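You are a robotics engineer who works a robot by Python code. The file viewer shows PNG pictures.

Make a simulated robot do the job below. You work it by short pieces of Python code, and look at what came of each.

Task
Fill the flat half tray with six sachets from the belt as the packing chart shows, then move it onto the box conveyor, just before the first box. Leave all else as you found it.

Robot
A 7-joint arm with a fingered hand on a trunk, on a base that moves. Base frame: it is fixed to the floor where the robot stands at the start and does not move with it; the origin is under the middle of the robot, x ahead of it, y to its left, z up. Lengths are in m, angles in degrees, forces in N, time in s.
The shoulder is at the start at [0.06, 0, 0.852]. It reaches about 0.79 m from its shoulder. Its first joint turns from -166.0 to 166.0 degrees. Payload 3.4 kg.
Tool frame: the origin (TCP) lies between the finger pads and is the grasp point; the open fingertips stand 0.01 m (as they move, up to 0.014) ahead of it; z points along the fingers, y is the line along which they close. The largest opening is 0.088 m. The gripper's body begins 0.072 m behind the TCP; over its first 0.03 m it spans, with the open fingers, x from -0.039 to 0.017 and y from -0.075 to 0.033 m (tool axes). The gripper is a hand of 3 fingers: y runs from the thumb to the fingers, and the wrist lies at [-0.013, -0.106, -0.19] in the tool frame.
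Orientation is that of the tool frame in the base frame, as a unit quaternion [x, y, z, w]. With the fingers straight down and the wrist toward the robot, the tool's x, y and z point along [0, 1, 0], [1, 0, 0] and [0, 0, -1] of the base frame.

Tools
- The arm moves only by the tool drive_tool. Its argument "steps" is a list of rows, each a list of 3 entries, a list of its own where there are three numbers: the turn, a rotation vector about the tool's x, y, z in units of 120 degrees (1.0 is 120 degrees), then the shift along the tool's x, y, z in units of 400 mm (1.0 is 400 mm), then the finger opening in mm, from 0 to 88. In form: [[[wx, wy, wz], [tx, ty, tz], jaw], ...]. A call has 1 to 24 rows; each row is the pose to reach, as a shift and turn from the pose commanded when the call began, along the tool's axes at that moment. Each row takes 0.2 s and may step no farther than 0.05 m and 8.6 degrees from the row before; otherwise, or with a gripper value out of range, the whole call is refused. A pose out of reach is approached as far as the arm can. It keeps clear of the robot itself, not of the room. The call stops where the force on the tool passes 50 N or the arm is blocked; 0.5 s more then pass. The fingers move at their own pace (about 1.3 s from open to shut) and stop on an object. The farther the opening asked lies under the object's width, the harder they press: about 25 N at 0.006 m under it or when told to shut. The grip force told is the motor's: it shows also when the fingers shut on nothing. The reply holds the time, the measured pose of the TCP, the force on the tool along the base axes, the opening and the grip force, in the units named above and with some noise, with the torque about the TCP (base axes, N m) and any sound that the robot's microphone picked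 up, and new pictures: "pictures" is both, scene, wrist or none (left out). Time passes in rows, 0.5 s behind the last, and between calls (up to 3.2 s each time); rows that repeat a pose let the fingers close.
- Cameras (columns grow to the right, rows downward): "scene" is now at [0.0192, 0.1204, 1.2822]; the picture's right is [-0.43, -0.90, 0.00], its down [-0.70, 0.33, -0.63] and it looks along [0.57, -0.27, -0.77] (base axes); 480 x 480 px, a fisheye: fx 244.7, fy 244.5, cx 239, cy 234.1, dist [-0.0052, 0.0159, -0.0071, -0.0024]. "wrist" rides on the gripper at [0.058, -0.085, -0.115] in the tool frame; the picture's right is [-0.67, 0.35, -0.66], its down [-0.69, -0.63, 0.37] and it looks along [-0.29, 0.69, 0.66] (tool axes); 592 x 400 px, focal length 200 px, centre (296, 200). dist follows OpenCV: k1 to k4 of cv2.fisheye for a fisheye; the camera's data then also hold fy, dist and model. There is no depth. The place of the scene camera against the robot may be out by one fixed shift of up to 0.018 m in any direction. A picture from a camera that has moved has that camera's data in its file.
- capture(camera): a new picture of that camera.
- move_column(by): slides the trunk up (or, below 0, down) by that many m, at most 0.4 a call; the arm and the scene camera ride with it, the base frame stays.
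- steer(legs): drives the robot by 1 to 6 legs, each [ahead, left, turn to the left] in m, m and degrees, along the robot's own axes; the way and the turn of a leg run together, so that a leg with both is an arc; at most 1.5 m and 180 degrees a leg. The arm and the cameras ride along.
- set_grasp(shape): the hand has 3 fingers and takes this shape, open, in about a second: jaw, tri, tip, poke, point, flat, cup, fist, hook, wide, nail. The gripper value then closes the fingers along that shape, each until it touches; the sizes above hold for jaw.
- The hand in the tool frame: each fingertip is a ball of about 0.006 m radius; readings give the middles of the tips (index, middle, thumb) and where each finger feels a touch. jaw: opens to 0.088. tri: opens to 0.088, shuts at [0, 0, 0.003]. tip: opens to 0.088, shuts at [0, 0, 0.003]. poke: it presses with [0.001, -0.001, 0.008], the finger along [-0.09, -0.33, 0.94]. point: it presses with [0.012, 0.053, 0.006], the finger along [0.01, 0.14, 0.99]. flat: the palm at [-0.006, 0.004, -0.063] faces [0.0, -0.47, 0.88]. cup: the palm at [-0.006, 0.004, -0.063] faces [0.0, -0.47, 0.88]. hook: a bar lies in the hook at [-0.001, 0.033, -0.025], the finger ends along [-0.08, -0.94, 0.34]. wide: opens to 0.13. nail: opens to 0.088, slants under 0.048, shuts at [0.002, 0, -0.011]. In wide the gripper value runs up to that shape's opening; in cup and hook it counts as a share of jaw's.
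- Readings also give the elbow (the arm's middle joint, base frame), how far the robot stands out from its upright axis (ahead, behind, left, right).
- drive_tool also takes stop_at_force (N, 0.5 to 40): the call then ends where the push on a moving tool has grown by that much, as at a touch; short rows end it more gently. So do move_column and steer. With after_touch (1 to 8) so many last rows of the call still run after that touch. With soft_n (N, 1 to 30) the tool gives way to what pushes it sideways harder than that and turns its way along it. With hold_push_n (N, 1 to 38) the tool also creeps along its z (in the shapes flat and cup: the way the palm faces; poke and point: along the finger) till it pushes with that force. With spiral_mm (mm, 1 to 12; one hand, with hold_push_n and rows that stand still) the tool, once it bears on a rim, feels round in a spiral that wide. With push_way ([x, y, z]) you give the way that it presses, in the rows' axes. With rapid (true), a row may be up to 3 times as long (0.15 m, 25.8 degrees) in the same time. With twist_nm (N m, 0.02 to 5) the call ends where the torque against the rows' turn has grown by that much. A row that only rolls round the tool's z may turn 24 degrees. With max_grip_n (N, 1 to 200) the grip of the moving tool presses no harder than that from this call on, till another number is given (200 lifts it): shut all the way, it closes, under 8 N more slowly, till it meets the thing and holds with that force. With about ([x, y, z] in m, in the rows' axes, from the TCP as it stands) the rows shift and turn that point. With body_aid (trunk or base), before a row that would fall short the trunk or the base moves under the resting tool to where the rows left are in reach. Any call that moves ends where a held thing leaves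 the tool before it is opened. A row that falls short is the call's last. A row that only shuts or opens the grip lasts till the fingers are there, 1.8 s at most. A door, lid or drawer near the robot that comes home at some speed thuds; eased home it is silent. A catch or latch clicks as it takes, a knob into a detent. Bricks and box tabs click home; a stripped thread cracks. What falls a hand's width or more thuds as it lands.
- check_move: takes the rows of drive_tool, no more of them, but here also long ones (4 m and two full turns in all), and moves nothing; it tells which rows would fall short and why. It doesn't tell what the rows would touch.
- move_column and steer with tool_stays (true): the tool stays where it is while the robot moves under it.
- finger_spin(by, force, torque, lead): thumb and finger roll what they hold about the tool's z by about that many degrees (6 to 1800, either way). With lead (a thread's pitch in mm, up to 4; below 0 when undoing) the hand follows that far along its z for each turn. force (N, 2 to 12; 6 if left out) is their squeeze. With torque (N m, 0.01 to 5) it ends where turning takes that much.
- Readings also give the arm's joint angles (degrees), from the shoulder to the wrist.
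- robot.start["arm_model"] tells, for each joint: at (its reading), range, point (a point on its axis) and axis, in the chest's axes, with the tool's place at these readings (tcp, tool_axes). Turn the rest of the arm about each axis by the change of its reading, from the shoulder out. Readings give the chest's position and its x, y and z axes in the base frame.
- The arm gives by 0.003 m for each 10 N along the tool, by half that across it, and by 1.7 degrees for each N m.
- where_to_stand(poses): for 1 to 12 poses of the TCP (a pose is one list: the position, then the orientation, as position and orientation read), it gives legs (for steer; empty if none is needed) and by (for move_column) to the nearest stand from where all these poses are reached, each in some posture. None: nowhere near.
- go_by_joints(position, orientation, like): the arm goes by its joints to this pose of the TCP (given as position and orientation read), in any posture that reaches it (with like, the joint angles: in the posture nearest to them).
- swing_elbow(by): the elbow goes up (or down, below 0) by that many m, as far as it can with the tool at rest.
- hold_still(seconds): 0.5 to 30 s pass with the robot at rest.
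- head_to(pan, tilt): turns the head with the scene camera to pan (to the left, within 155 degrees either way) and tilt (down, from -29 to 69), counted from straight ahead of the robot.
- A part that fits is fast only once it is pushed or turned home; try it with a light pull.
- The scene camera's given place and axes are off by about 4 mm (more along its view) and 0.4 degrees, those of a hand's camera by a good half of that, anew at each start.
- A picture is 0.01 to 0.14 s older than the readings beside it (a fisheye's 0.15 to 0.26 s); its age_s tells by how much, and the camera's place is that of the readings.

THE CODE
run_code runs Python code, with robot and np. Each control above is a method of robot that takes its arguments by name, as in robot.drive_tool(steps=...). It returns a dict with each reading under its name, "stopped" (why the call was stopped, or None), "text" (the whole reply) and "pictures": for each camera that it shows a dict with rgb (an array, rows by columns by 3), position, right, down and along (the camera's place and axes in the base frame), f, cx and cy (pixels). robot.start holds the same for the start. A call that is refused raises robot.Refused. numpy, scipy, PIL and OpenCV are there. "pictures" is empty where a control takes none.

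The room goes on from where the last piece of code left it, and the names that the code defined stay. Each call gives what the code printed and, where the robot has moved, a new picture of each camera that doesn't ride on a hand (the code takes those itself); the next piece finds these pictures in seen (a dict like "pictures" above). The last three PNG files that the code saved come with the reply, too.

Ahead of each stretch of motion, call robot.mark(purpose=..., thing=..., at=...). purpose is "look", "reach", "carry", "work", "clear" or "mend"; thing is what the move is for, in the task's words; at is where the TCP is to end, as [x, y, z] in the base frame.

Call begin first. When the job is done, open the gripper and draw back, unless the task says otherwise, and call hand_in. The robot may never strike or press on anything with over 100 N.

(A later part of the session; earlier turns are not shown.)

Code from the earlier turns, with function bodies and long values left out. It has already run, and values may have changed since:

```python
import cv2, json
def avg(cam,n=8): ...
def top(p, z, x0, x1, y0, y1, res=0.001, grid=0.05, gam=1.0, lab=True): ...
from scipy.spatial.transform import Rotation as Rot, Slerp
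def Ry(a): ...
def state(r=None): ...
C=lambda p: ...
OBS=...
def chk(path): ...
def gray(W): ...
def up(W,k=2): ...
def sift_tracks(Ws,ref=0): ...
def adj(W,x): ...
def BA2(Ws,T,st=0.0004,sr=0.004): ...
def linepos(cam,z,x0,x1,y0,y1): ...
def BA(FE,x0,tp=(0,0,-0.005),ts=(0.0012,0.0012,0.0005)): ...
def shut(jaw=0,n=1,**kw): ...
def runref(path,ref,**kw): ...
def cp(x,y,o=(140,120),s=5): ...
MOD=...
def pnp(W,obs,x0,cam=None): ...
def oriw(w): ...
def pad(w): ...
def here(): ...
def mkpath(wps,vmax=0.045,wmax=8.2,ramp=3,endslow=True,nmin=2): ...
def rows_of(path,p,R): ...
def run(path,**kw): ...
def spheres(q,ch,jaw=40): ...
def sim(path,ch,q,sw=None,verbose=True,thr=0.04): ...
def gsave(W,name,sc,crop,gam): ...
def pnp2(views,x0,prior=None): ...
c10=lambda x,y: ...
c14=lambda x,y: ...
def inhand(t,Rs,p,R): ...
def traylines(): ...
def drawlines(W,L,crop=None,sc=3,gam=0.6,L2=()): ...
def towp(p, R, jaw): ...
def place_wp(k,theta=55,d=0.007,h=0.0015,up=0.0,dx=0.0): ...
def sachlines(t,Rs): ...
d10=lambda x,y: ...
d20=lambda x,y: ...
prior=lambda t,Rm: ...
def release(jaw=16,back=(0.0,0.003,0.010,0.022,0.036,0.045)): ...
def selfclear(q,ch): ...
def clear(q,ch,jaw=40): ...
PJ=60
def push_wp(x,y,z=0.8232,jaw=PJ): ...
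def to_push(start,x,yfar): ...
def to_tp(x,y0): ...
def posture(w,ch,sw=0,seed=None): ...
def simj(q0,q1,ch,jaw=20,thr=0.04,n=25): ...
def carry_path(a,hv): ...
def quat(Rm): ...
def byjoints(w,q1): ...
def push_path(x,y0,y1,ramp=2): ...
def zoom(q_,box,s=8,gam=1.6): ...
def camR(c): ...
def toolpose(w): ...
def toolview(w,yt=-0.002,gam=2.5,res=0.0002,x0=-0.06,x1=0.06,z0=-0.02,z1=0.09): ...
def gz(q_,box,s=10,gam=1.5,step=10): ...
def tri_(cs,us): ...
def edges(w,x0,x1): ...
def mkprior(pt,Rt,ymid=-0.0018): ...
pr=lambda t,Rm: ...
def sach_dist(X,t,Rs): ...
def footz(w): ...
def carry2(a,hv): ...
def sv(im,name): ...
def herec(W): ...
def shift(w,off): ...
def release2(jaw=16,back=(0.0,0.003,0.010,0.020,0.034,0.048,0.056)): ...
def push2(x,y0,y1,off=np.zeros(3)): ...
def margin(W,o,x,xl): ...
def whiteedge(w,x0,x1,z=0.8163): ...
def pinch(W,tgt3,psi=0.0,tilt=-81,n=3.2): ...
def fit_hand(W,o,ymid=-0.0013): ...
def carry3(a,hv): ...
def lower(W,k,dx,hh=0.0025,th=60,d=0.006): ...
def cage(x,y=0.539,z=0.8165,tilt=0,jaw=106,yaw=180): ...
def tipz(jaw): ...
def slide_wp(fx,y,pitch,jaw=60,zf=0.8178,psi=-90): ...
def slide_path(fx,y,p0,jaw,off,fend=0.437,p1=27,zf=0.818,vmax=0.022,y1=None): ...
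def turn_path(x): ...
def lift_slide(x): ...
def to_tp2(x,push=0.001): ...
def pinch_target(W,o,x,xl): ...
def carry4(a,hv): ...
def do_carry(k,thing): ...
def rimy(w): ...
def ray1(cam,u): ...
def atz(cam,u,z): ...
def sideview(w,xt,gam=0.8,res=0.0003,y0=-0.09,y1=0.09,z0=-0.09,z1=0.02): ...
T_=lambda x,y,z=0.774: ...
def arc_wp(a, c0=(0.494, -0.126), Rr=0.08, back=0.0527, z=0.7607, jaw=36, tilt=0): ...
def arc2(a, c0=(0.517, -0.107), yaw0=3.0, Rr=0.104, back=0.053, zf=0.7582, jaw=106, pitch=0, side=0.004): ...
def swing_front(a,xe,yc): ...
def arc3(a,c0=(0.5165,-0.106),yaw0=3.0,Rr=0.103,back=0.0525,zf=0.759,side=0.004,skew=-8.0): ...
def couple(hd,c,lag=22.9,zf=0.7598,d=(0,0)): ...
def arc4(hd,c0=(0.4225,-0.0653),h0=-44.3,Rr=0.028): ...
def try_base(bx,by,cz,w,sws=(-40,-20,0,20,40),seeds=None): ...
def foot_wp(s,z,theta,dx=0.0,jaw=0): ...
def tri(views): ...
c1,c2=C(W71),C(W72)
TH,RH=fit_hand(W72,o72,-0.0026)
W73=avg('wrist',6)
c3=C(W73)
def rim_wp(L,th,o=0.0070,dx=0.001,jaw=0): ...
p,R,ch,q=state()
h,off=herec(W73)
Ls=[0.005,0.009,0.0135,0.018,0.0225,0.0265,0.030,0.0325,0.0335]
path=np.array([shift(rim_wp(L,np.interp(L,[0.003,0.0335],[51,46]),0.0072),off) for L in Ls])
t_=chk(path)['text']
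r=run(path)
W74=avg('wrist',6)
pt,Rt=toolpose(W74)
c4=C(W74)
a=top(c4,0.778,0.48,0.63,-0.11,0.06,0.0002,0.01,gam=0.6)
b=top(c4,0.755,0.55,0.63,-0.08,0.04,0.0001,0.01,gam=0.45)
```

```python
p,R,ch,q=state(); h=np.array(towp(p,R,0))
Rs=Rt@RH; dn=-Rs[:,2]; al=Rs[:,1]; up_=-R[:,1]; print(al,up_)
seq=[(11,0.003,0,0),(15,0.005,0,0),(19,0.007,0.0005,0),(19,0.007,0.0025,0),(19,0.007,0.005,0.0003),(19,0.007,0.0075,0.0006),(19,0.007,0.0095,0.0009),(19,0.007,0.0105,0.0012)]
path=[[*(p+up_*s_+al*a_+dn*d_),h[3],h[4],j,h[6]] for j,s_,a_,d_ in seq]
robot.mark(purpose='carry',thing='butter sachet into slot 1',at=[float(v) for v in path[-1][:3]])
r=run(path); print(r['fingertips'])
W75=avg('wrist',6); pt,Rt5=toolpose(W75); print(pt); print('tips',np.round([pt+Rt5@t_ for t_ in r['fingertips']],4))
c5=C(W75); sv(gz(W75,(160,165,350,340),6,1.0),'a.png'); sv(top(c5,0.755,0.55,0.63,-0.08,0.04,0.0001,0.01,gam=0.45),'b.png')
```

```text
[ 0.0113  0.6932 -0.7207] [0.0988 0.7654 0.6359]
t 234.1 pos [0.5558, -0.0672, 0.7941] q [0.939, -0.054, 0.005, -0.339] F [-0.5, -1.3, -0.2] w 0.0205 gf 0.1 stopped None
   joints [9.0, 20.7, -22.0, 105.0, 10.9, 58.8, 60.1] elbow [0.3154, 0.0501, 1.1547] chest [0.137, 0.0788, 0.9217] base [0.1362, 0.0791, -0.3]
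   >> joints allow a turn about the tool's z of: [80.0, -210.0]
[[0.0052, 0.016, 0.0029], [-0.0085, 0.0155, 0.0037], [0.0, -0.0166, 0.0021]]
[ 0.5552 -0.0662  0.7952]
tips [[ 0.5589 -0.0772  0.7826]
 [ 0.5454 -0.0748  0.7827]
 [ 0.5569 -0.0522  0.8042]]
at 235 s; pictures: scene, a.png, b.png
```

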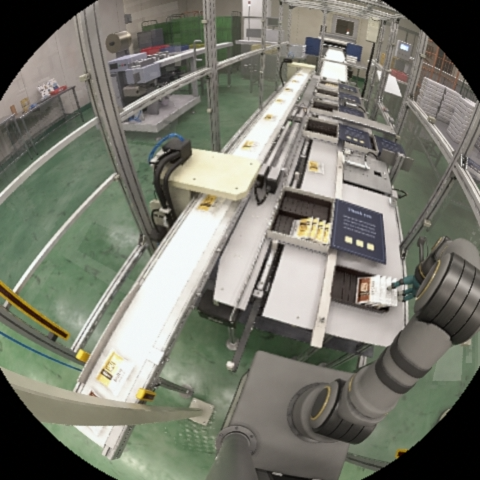

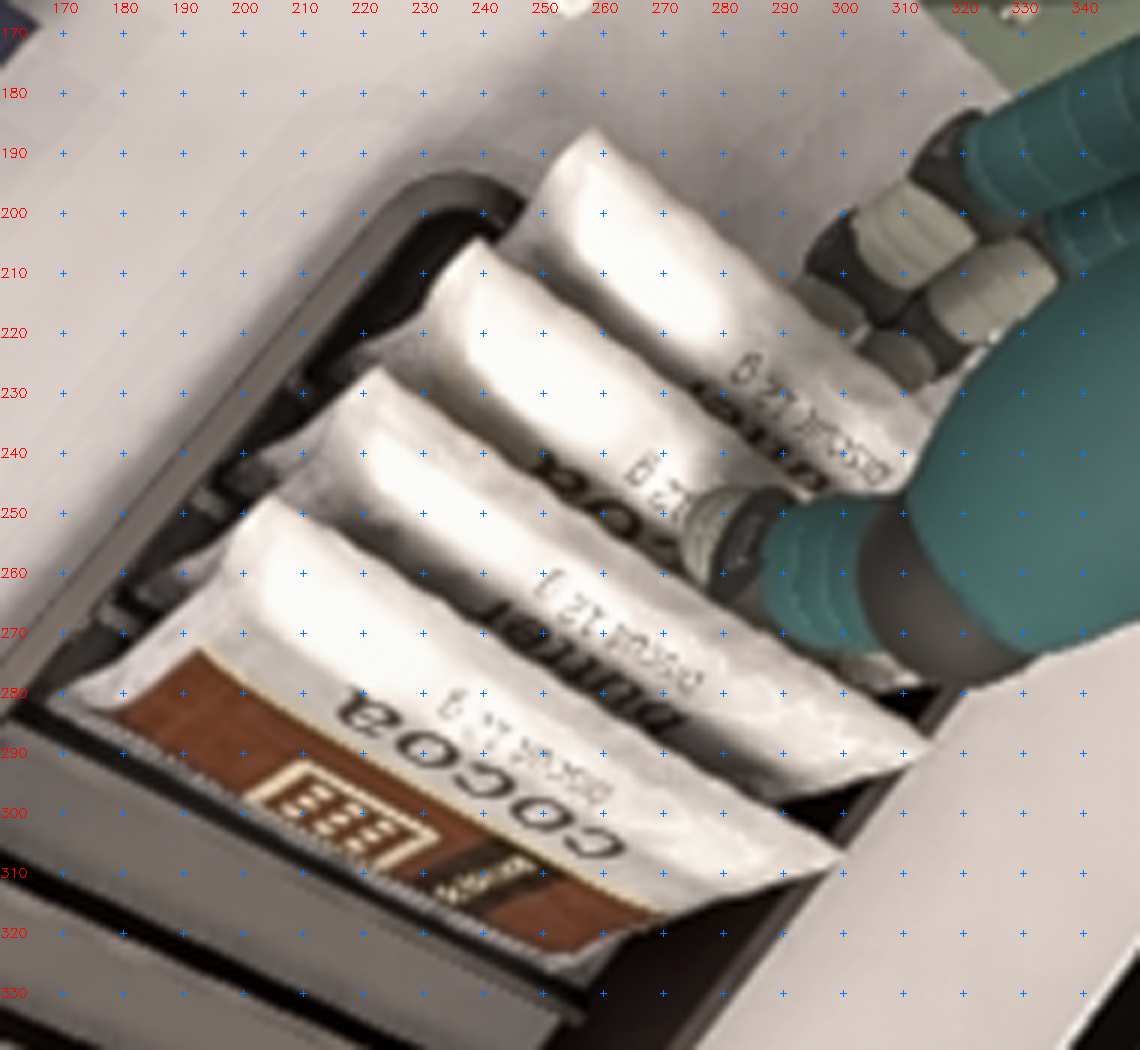

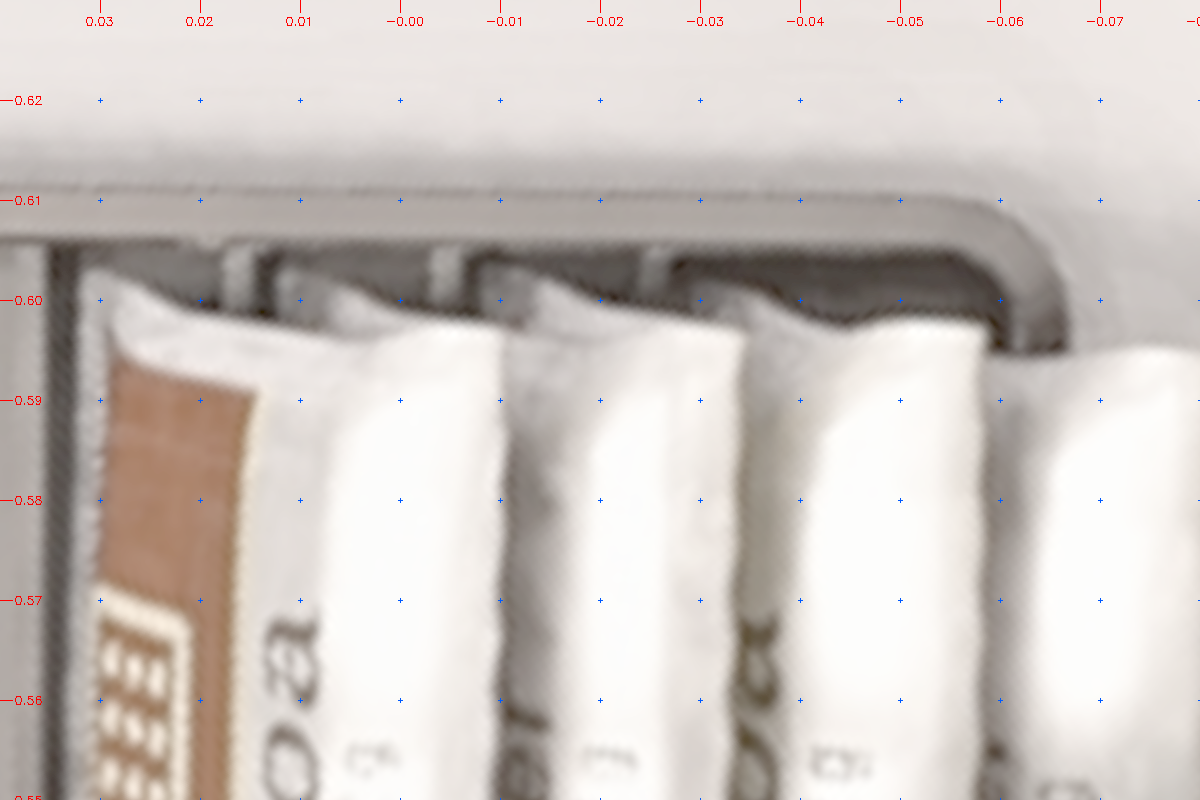

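```python
def lean(cam,ufoot,utop,zf=0.7525):
    f=atz(cam,ufoot,zf); best=min(((abs(np.linalg.norm(atz(cam,utop,z)-f)-0.0718),z) for z in np.arange(0.78,0.82,0.0002)))
    t=atz(cam,utop,best[1]); return f.round(4),t.round(4),round(float(np.degrees(np.arctan2(t[2]-f[2],f[1]-t[1]))),1)
print(lean(c5,(216,224),(258.5,185.3)))
print(lean(c5,(198.5,243),(239,204)))
print(lean(c5,(182,262),(222,225.3)))
print(lean(c5,(167,281),(204,246.5)))
```

```text
(array([ 0.6016, -0.0316,  0.7525]), array([ 0.6008, -0.0817,  0.8038]), 45.7)
(array([ 0.6029, -0.0093,  0.7525]), array([ 0.6025, -0.0635,  0.7996]), 41.0)
(array([0.6035, 0.012 , 0.7525]), array([ 0.602 , -0.0445,  0.7968]), 38.1)
(array([0.6031, 0.0324, 0.7525]), array([ 0.6022, -0.0253,  0.7952]), 36.5)
at 235 s; pictures: none, as the robot has not moved
```

```python
p,R,ch,q=state(); h=np.array(towp(p,R,0))
seq=[(27,0.0005,0),(27,0.003,0),(27,0.009,0),(27,0.018,0),(28,0.030,0.001),(36,0.043,0.008),(48,0.050,0.025),(60,0.048,0.045),(60,0.044,0.056)]
path=[[*(p-al*a_+np.array([0,0,u_])),h[3],h[4],j,h[6]] for j,a_,u_ in seq]
OBS['stack']=([0.506,-0.083,0.7],[0.603,0.0,0.805])
qe=sim(path,ch,q,thr=0.03)
w=slide_wp(0.06,0.546,12,60,0.872); q1=posture(w,ch,30,seed=[-60,30,20,90,20,60,-90.]); simj(qe,q1,ch,60)
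robot.mark(purpose='clear',thing='sachet in the tray',at=[float(v) for v in path[-1][:3]])
r=run(path)
W76=avg('wrist',6); c6=C(W76); sv(gz(W76,(120,200,330,400),5,1.0),'a.png'); sv(top(c6,0.755,0.48,0.63,-0.10,0.12,0.0002,0.01,gam=0.5),'b.png')
```

```text
rows 9 bad 0 qend [ 11.  17. -24.  93.   9.  74.  59.] qmin [  9.  17. -24.  93.   9.  58.  57.] qmax [ 12.  21. -22. 105.  11.  74.  60.] maxstep [1. 1. 1. 3. 1. 4. 1.] elbow [0.3  0.04 1.16]
  near: {'table': (0.023, 'tip'), 'tray': (0.004, 'tip'), 'stack': (-0.006, 'tip')}
 joints [ 11.  17. -24.  93.   9.  74.  59.] -> [-66.  40.  47.  70.  -4.  74. -75.] near {'belt': (0.012, 'tip'), 'guide': (0.03, 'pip'), 'stack': (0.035, 'tip')}
  tcp [[0.56, -0.1, 0.88], [0.6, 0.06, 0.87], [0.58, 0.21, 0.86], [0.51, 0.35, 0.85], [0.4, 0.46, 0.85], [0.26, 0.52, 0.86], [0.09, 0.54, 0.88]]
t 237.5 pos [0.5542, -0.097, 0.8831] q [0.939, -0.054, 0.004, -0.339] F [0.4, 0.1, 0.2] w 0.0586 gf 0.0 stopped None
   joints [11.4, 16.7, -24.1, 93.0, 8.5, 74.5, 58.7] elbow [0.3002, 0.0476, 1.164] chest [0.137, 0.0788, 0.9217] base [0.1362, 0.0791, -0.3]
   >> joints allow a turn about the tool's z of: [50.0, -190.0]
at 238 s; pictures: scene, a.png, b.png
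```

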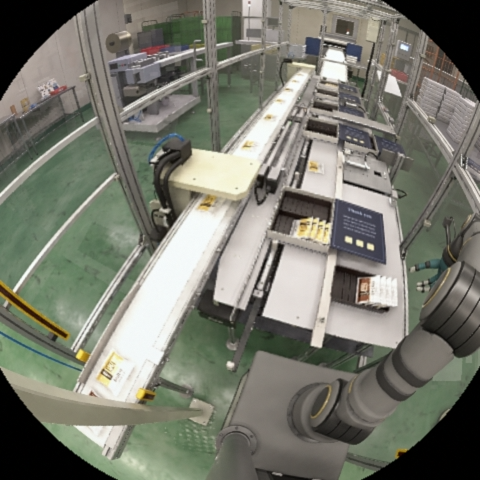

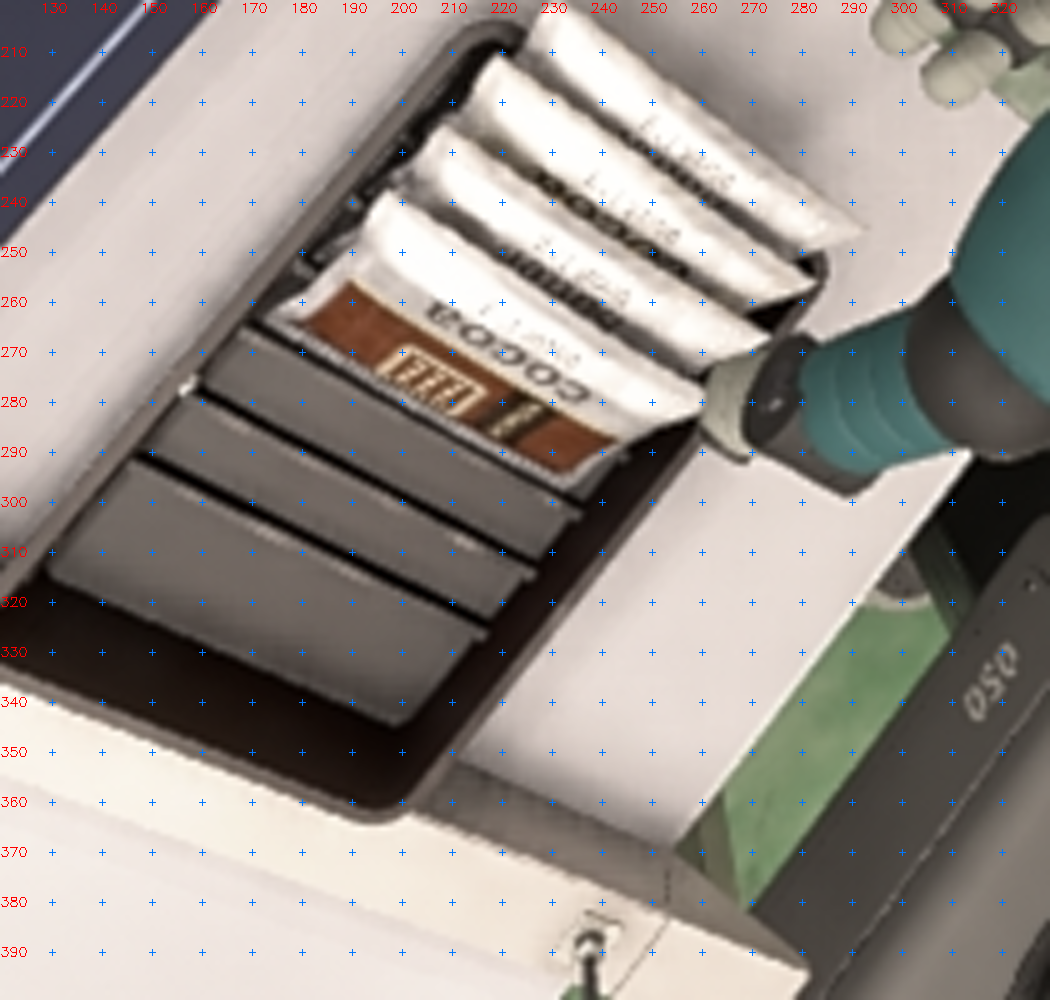

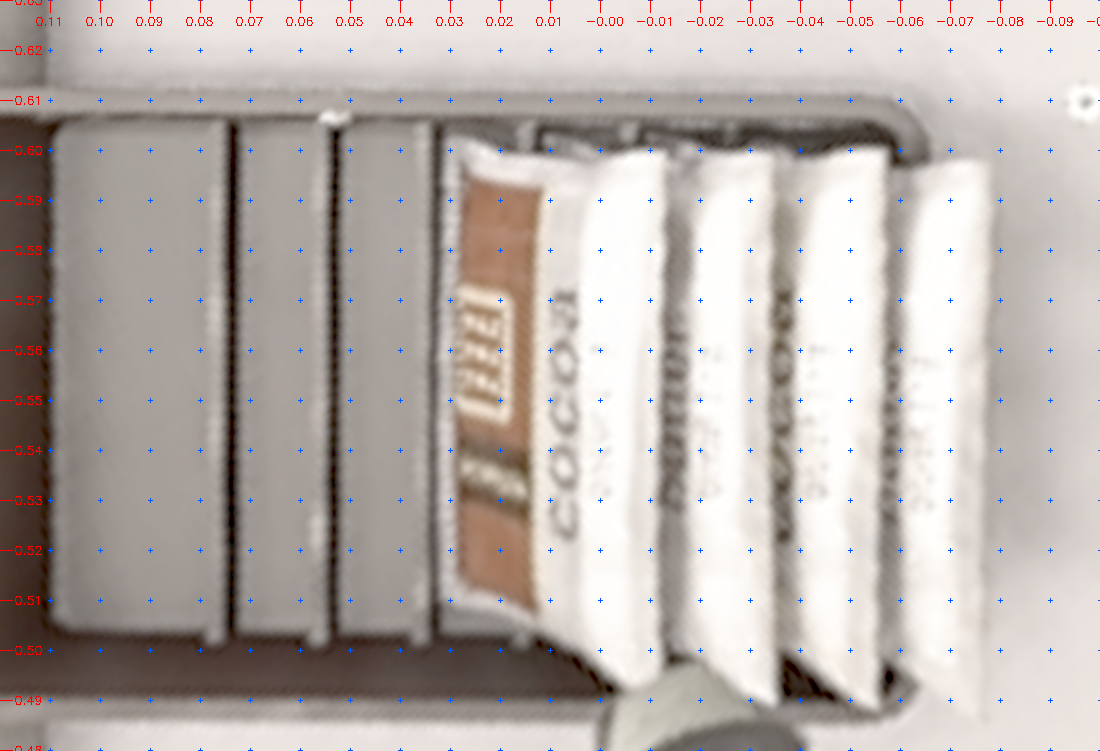

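```python
p,R,ch,q=state()
for zf in (0.872,0.885,0.9):
    w=slide_wp(0.06,0.546,12,60,zf); q1=posture(w,ch,30,seed=[-60,30,20,90,20,60,-90.]); print(np.round(w,3)); simj(q,q1,ch,60,thr=0.06,n=41)
S=avg('scene',4); sv(cv2.resize(S['rgb'][280:470,40:230],None,fx=5,fy=5,interpolation=cv2.INTER_CUBIC),'a.png')
```

```text
[  0.095   0.544   0.882 270.    -12.     60.    -90.   ]
 joints [ 11.  17. -24.  93.   8.  74.  59.] -> [-66.  40.  47.  70.  -4.  74. -75.] near {'post': (0.043, 'cam'), 'belt': (0.013, 'tip'), 'guide': (0.029, 'tip'), 'rail': (0.056, 'tip'), 'box': (0.043, 'tip'), 'sideguide': (0.054, 'tip'), 'rail_far': (0.044, 'tip'), 'tray': (0.052, 'tip'), 'stack': (0.037, 'tip')}
  tcp [[0.55, -0.1, 0.88], [0.59, -0.01, 0.88], [0.6, 0.09, 0.87], [0.59, 0.18, 0.86], [0.56, 0.27, 0.86], [0.51, 0.35, 0.85], [0.45, 0.42, 0.85], [0.37, 0.47, 0.86], [0.29, 0.51, 0.86], [0.19, 0.54, 0.87], [0.09, 0.54, 0.88]]
[  0.095   0.544   0.895 270.    -12.     60.    -90.   ]
 joints [ 11.  17. -24.  93.   8.  74.  59.] -> [-67.  40.  47.  68.  -4.  76. -75.] near {'post': (0.043, 'cam'), 'belt': (0.021, 'tip'), 'guide': (0.034, 'tip'), 'rail': (0.06, 'tip'), 'box': (0.046, 'tip'), 'rail_far': (0.052, 'tip'), 'tray': (0.055, 'tip'), 'stack': (0.038, 'tip')}
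  tcp [[0.55, -0.1, 0.88], [0.59, -0.01, 0.88], [0.6, 0.09, 0.87], [0.59, 0.18, 0.87], [0.56, 0.27, 0.86], [0.51, 0.35, 0.86], [0.45, 0.42, 0.86], [0.37, 0.47, 0.87], [0.29, 0.52, 0.87], [0.19, 0.54, 0.88], [0.09, 0.54, 0.9]]
[  0.095   0.544   0.91  270.    -12.     60.    -90.   ]
 joints [ 11.  17. -24.  93.   8.  74.  59.] -> [-67.  39.  47.  65.  -4.  79. -74.] near {'post': (0.043, 'cam'), 'belt': (0.031, 'tip'), 'guide': (0.042, 'tip'), 'box': (0.049, 'tip'), 'tray': (0.059, 'tip'), 'stack': (0.04, 'tip'), 'mast': (0.058, 'elbow')}
  tcp [[0.55, -0.1, 0.88], [0.59, -0.01, 0.88], [0.6, 0.09, 0.87], [0.59, 0.18, 0.87], [0.56, 0.27, 0.87], [0.51, 0.35, 0.87], [0.45, 0.42, 0.87], [0.37, 0.48, 0.88], [0.29, 0.52, 0.88], [0.19, 0.54, 0.9], [0.09, 0.54, 0.91]]
at 238 s; pictures: a.png
```

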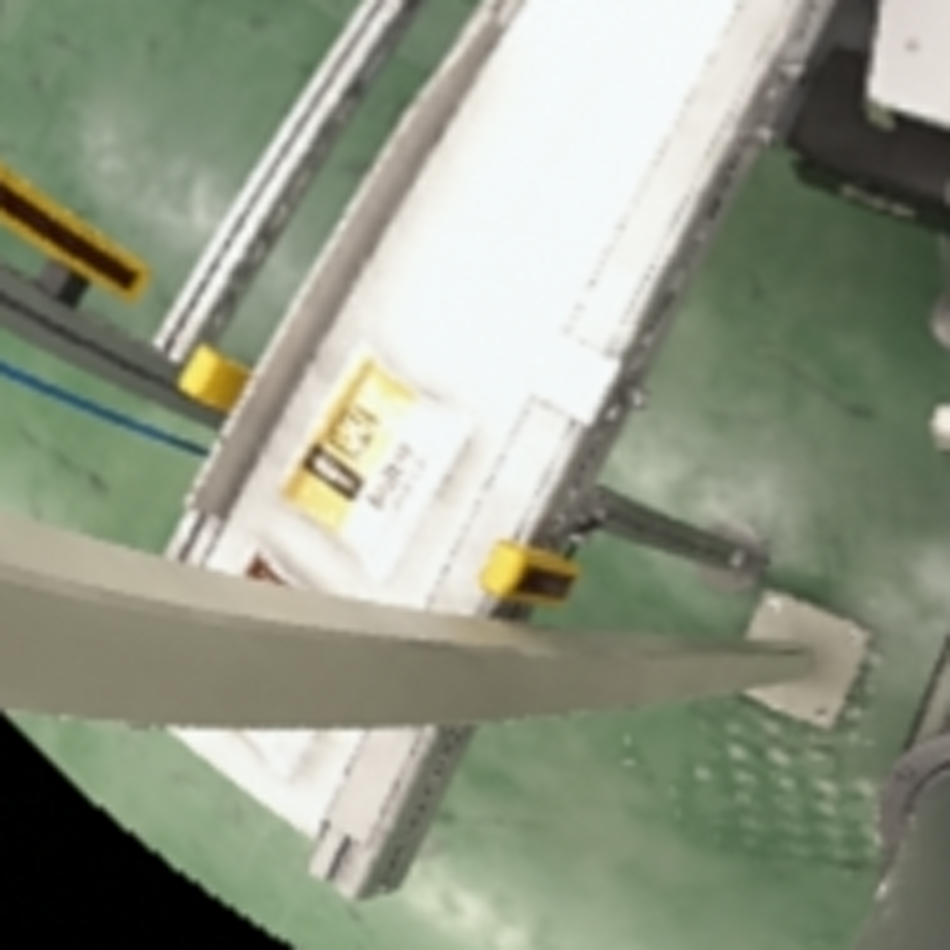

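```python
w=slide_wp(0.06,0.546,12,60,0.888); q1=posture(w,ch,30,seed=[-60,30,20,90,20,60,-90.])
robot.mark(purpose='reach',thing='butter sachet on the belt',at=[float(v) for v in slide_wp(0.06,0.546,12,60,0.819)[:3]])
r=byjoints(w,q1); print(r['fingertips'])
W77=avg('wrist',6); c7=C(W77); print(toolpose(W77)[0],c7['position'])
sv(cv2.resize(W77['rgb'],None,fx=2,fy=2,interpolation=cv2.INTER_CUBIC),'a.png'); sv(top(c7,0.8155,-0.08,0.20,0.44,0.62,0.00025,0.01,gam=3),'b.png')
```

```text
t 241.0 pos [0.0933, 0.5436, 0.8986] q [-0.703, 0.704, -0.075, 0.075] F [0.0, -0.3, -0.8] w 0.0583 gf 0.2 stopped None
   joints [-66.0, 38.7, 47.4, 68.7, -3.5, 76.0, -74.8] elbow [0.2494, 0.2565, 1.1106] chest [0.1353, 0.0816, 0.922] base [0.1362, 0.0791, -0.3]
[[0.0055, 0.0352, 0.0027], [-0.009, 0.0361, 0.0033], [0.0, -0.0373, 0.0017]]
[0.0967 0.5443 0.8985] [0.1586 0.4834 1.0318]
at 241 s; pictures: scene, a.png, b.png
```

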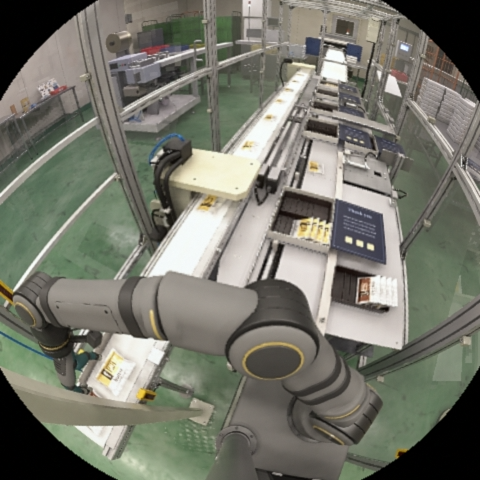

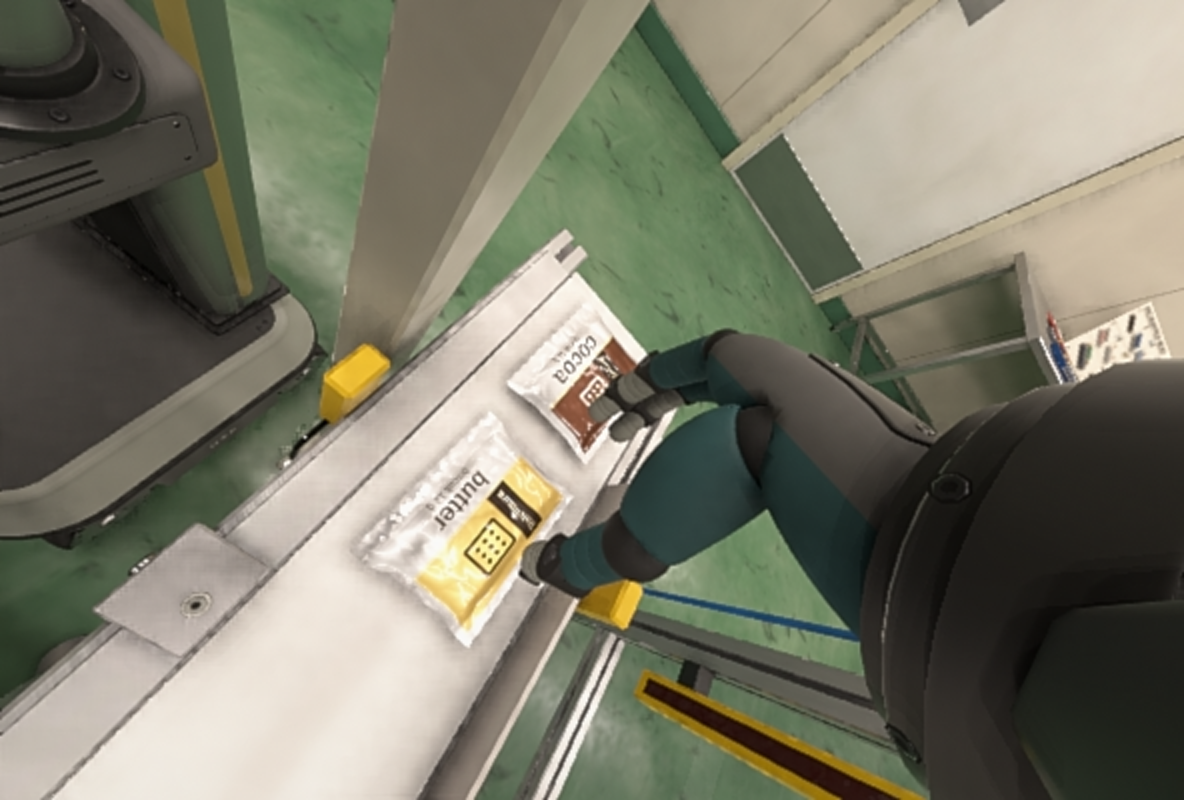

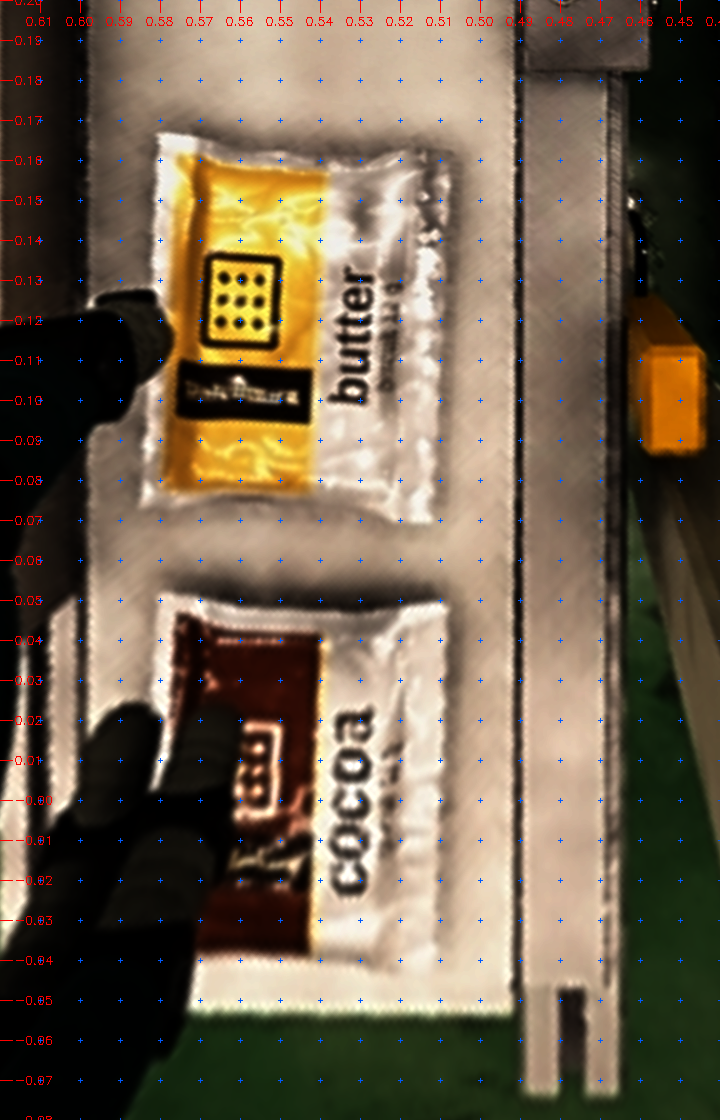

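```python
p,R,ch,q=state(); h,off=herec(W77); print(off)
a,b=slide_path(0.0625,0.5465,12,60,off,zf=0.819,y1=0.542); print(len(a),len(b))
qa=sim(a,ch,q,thr=0.03); qb=sim(b,ch,qa,thr=0.03)
print(np.round(a,3)); print(np.round(b[[0,5,10,15,-1]],3))
chk(a)
```

```text
[-0.0034 -0.0007  0.0001]
7 21
 rows 7 bad 0 qend [-65.  42.  46.  77.  -5.  66. -77.] qmin [-66.  39.  46.  69.  -5.  66. -77.] qmax [-65.  42.  47.  77.  -4.  76. -75.] maxstep [0. 1. 0. 2. 0. 2. 0.] elbow [0.26 0.27 1.1 ]
  near: {'belt': (0.002, 'tip')}
 rows 21 bad 0 qend [ -48.   58.   34.   38.  -19.   92. -112.] qmin [ -65.   42.   34.   38.  -19.   66. -112.] qmax [-47.  58.  46.  78.  -4.  92. -77.] maxstep [2. 2. 1. 5. 1. 2. 2.] elbow [0.34 0.27 1.03]
  near: {'belt': (0.002, 'tip')}
[[  0.093   0.544   0.893 270.    -12.     60.    -90.   ]
 [  0.094   0.544   0.881 270.    -12.     60.    -90.   ]
 [  0.094   0.544   0.87  270.    -12.     60.    -90.   ]
 [  0.094   0.544   0.858 270.    -12.     60.    -90.   ]
 [  0.094   0.544   0.847 270.    -12.     60.    -90.   ]
 [  0.094   0.544   0.835 270.    -12.     60.    -90.   ]
 [  0.094   0.544   0.83  270.    -12.     60.    -90.   ]]
[[  0.099   0.544   0.83  270.    -12.     60.    -90.   ]
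 [  0.187   0.543   0.83  270.    -12.814  60.    -90.   ]
 [  0.29    0.541   0.833 270.    -18.068  60.    -90.   ]
 [  0.393   0.54    0.836 270.    -23.322  60.    -90.   ]
 [  0.464   0.539   0.838 270.    -27.     60.    -90.   ]]
check: every row is in reach
fingertips at the last pose, as now bent (base frame): [[0.061, 0.539, 0.819], [0.061, 0.553, 0.819], [0.132, 0.544, 0.835]]
at 241 s; pictures: scene
```

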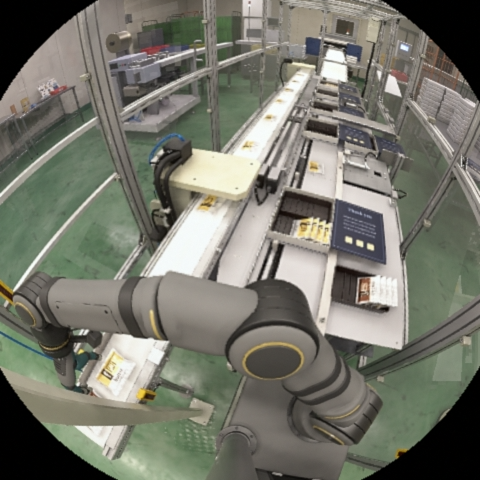

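```python
r=run(a)
W78=avg('wrist',6); c8=C(W78); pt,Rt=toolpose(W78); print('tips',np.round([pt+Rt@t_ for t_ in r['fingertips']],4))
sv(gz(W78,(200,130,400,350),5,2.0),'a.png'); sv(top(c8,0.8155,-0.08,0.20,0.44,0.62,0.00025,0.01,gam=3),'b.png')
```

```text
t 243.0 pos [0.0956, 0.5436, 0.8293] q [-0.703, 0.704, -0.075, 0.075] F [0.8, -0.8, -0.3] w 0.0583 gf 0.1 stopped None
   joints [-64.8, 42.1, 46.1, 77.1, -5.0, 65.6, -77.3] elbow [0.2569, 0.2633, 1.0997] chest [0.1353, 0.0816, 0.922] base [0.1362, 0.0791, -0.3]
   >> joints allow a turn about the tool's z of: [80.0, -50.0]
tips [[0.062  0.5378 0.8201]
 [0.0613 0.5523 0.8193]
 [0.1327 0.5433 0.8364]]
at 243 s; pictures: scene, a.png, b.png
```

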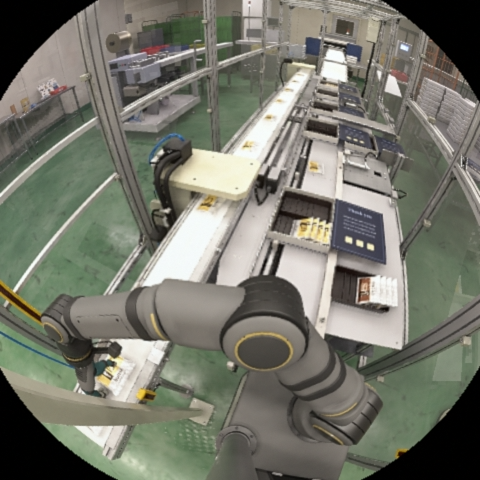

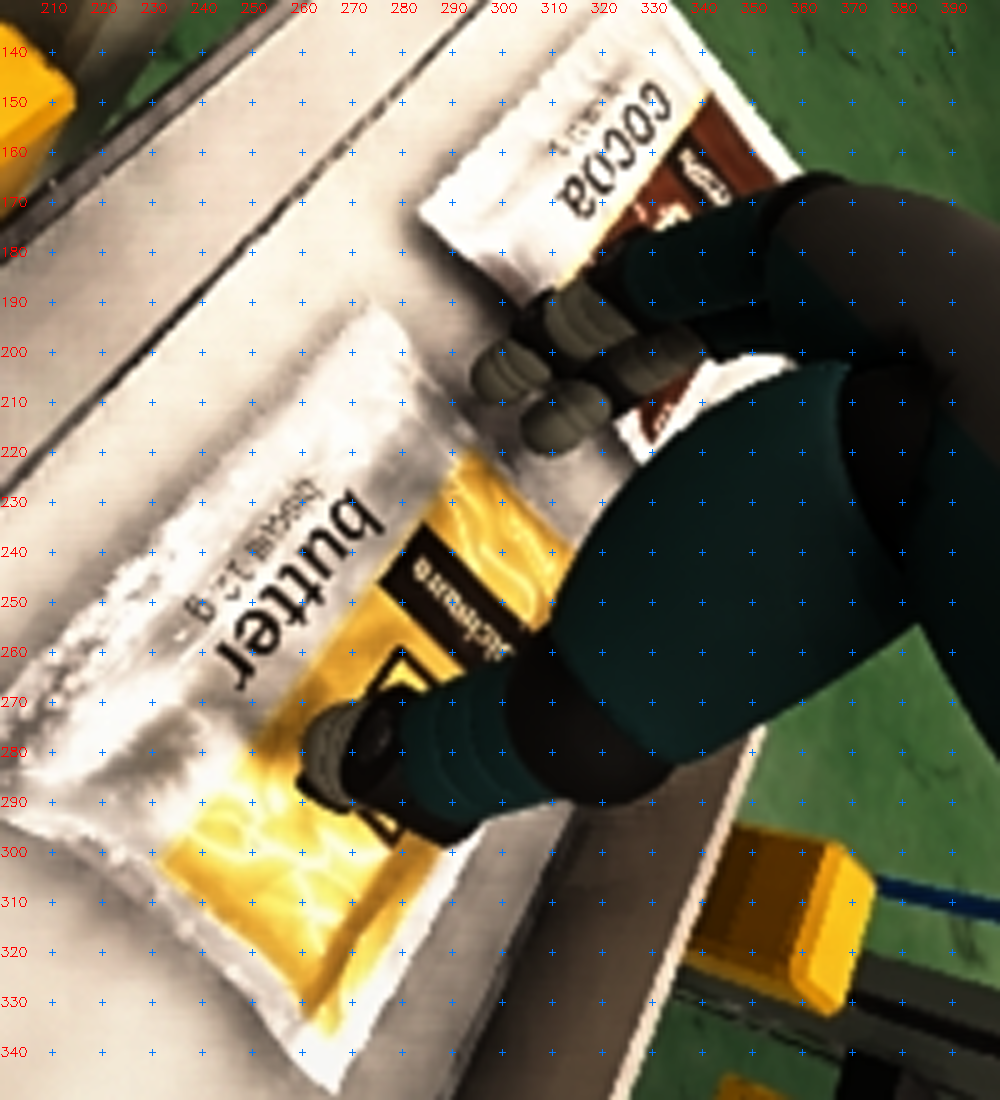

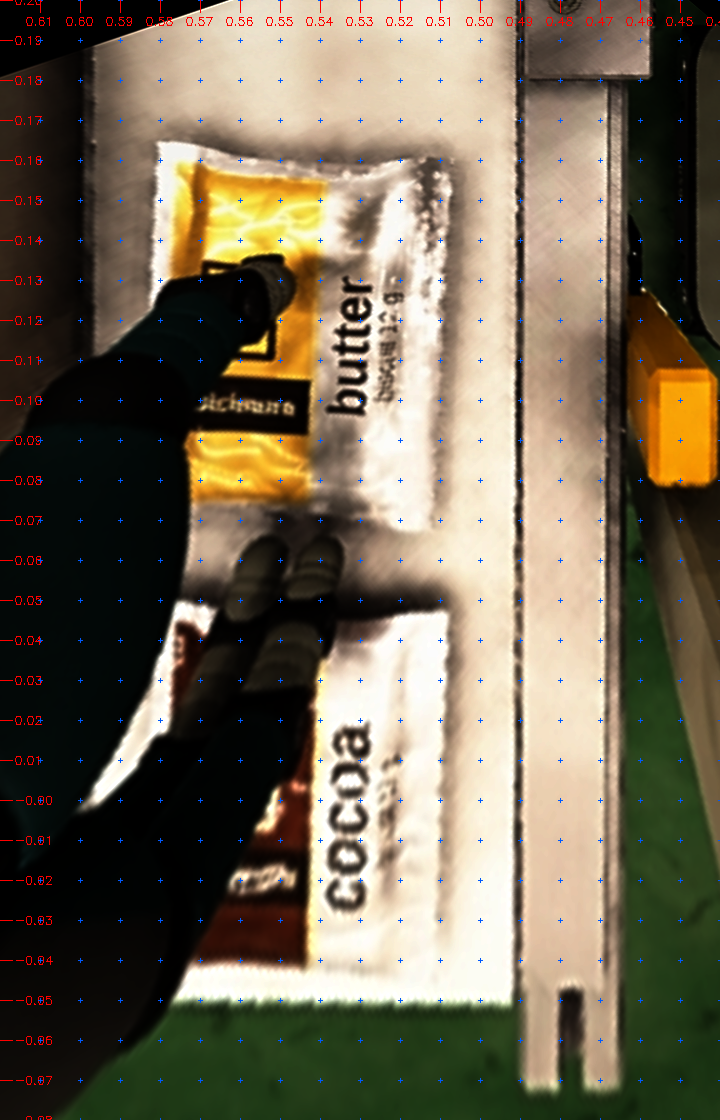

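```python
t_=chk(b)['text']; assert 'every row' in t_
robot.mark(purpose='work',thing='butter sachet along the belt',at=[float(v) for v in b[-1][:3]])
r=run(b)
W79=avg('wrist',6); c9=C(W79); pt,Rt=toolpose(W79); print('tips',np.round([pt+Rt@t_ for t_ in r['fingertips']],4))
sv(top(c9,0.8155,0.38,0.58,0.44,0.62,0.00025,0.01,gam=3),'b.png')
```

```text
check: every row is in reach
fingertips at the last pose, as now bent (base frame): [[0.433, 0.536, 0.817], [0.433, 0.55, 0.817], [0.498, 0.541, 0.851]]
t 247.7 pos [0.4653, 0.5407, 0.8357] q [0.691, -0.686, 0.161, -0.161] F [-0.6, 0.8, -0.9] w 0.0588 gf 0.0 stopped None
   joints [-47.9, 59.2, 34.5, 37.4, -19.2, 92.6, -112.3] elbow [0.3442, 0.2679, 1.0319] chest [0.1358, 0.0816, 0.922] base [0.1362, 0.0791, -0.3]
   >> touch: [[0.0074, 0.0394, 0.0101], -, -]
   >> joints allow a turn about the tool's z of: [100.0, 0.0]
tips [[0.4346 0.5355 0.8184]
 [0.4339 0.55   0.8175]
 [0.4991 0.5413 0.8515]]
at 248 s; pictures: scene, b.png
```

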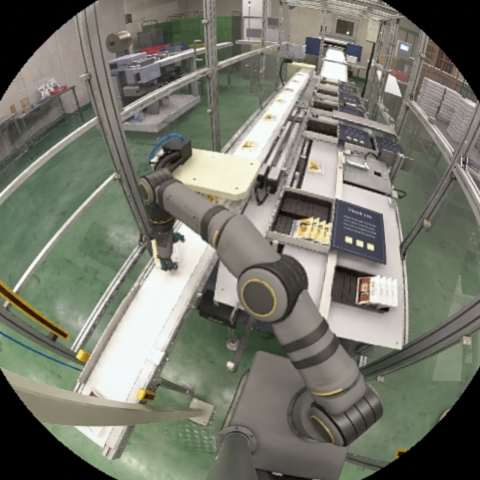

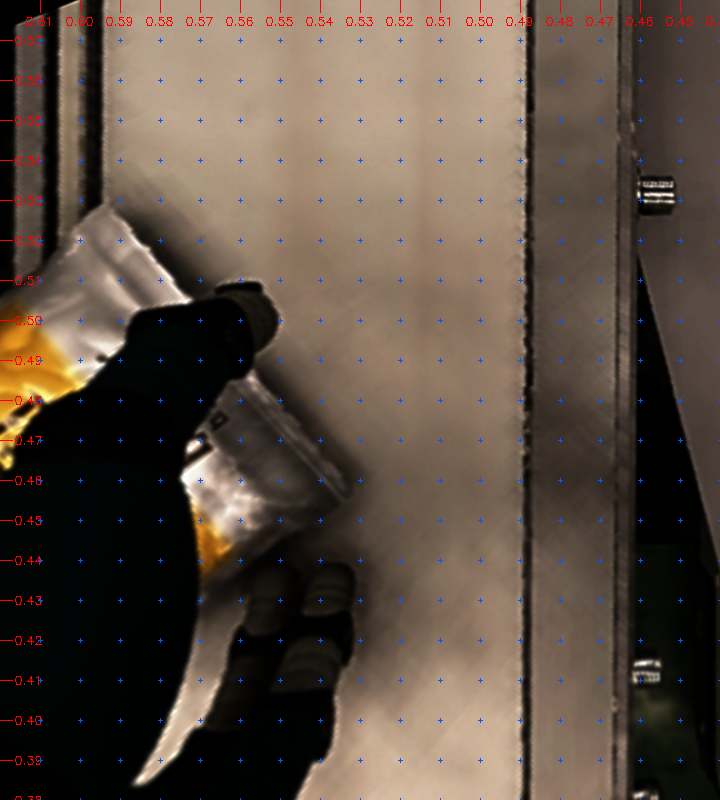

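```python
sv(cv2.resize(W79['rgb'],None,fx=2,fy=2,interpolation=cv2.INTER_CUBIC),'a.png')
sv(top(c9,0.8165,0.36,0.58,0.48,0.70,0.00022,0.01,gam=1.5),'b.png')
S=avg('scene',6); sv(gz(S,(125,215,205,295),12,1.5),'c.png')
```

```text
at 248 s; pictures: a.png, b.png, c.png
```

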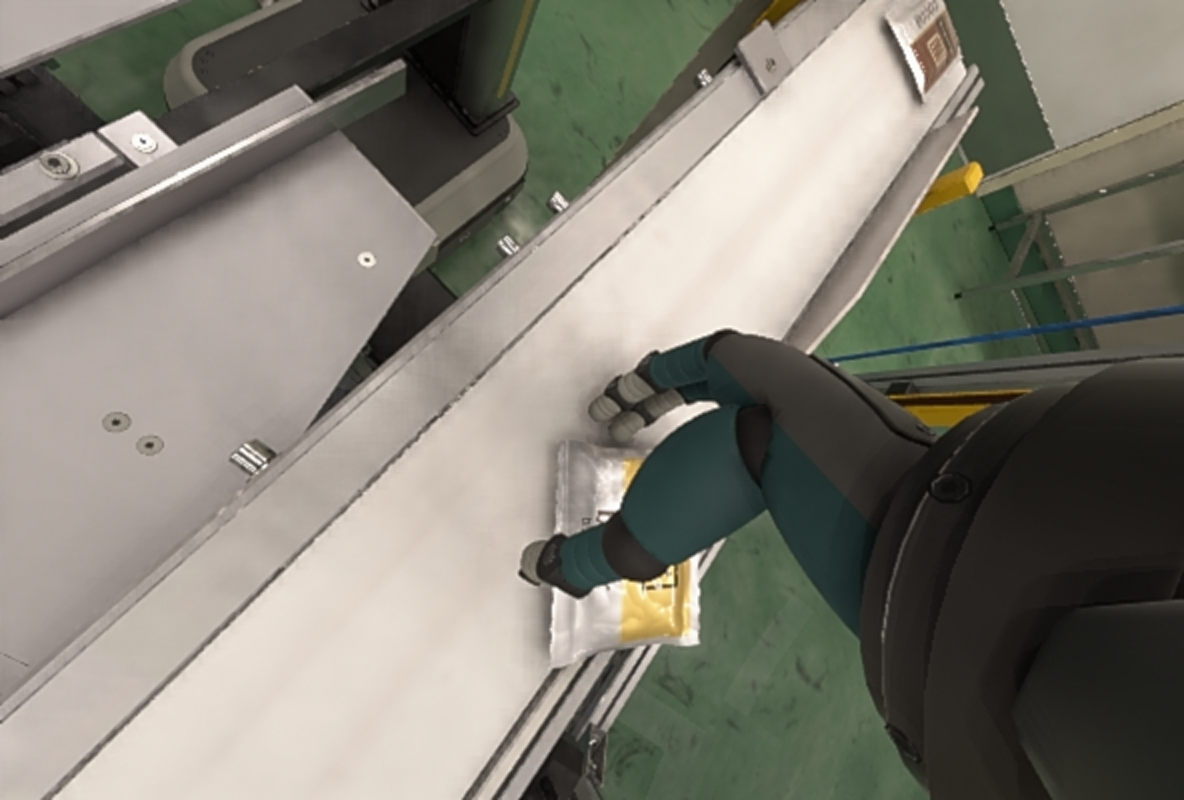

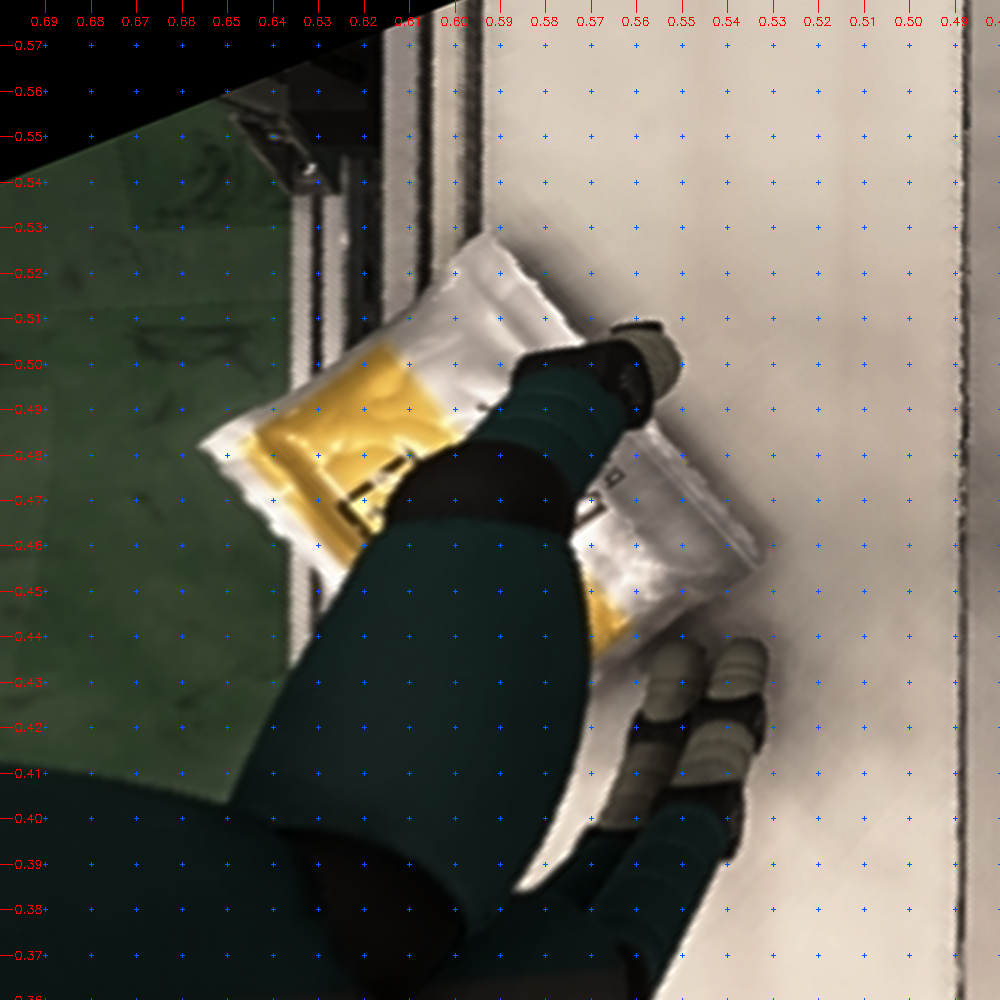

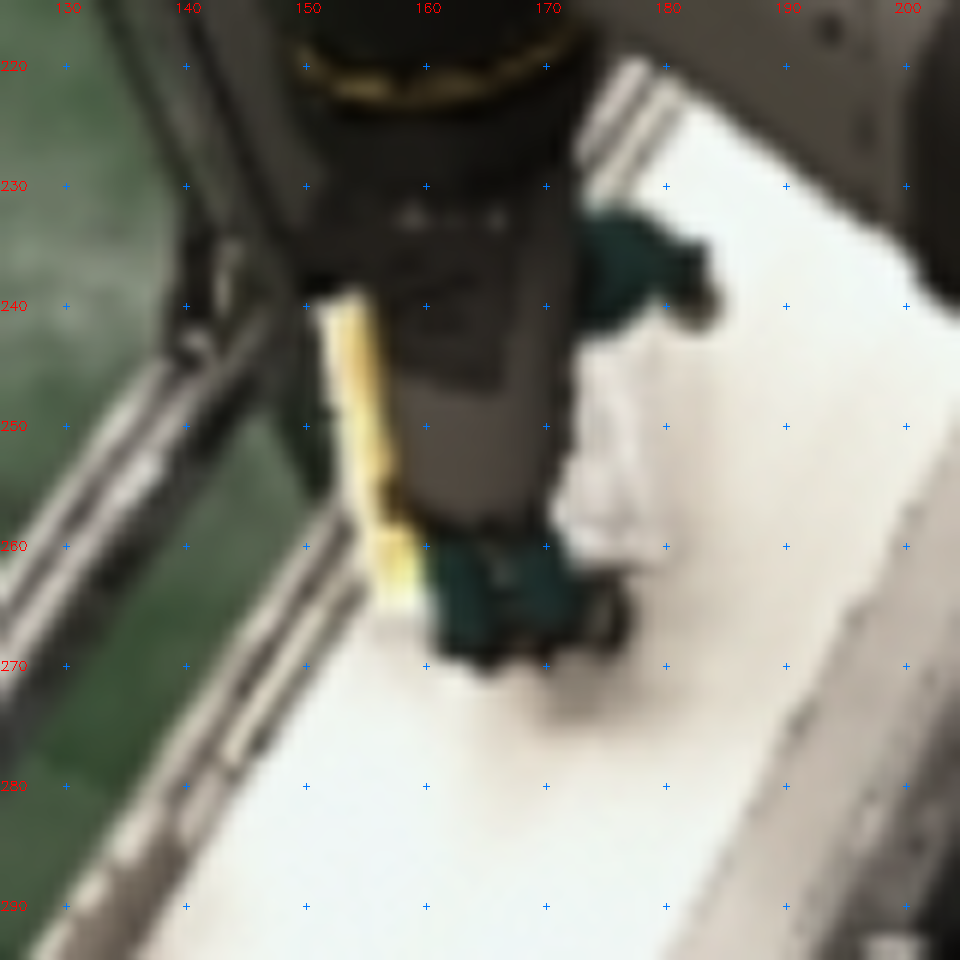

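```python
sv(gz(W79,(260,205,370,345),8,1.5),'a.png'); print(PJ,c9['position'])
sv(gz(W79,(220,310,360,400),8,1.2),'b.png')
```

```text
60 [0.4926 0.4802 0.9808]
at 248 s; pictures: a.png, b.png
```

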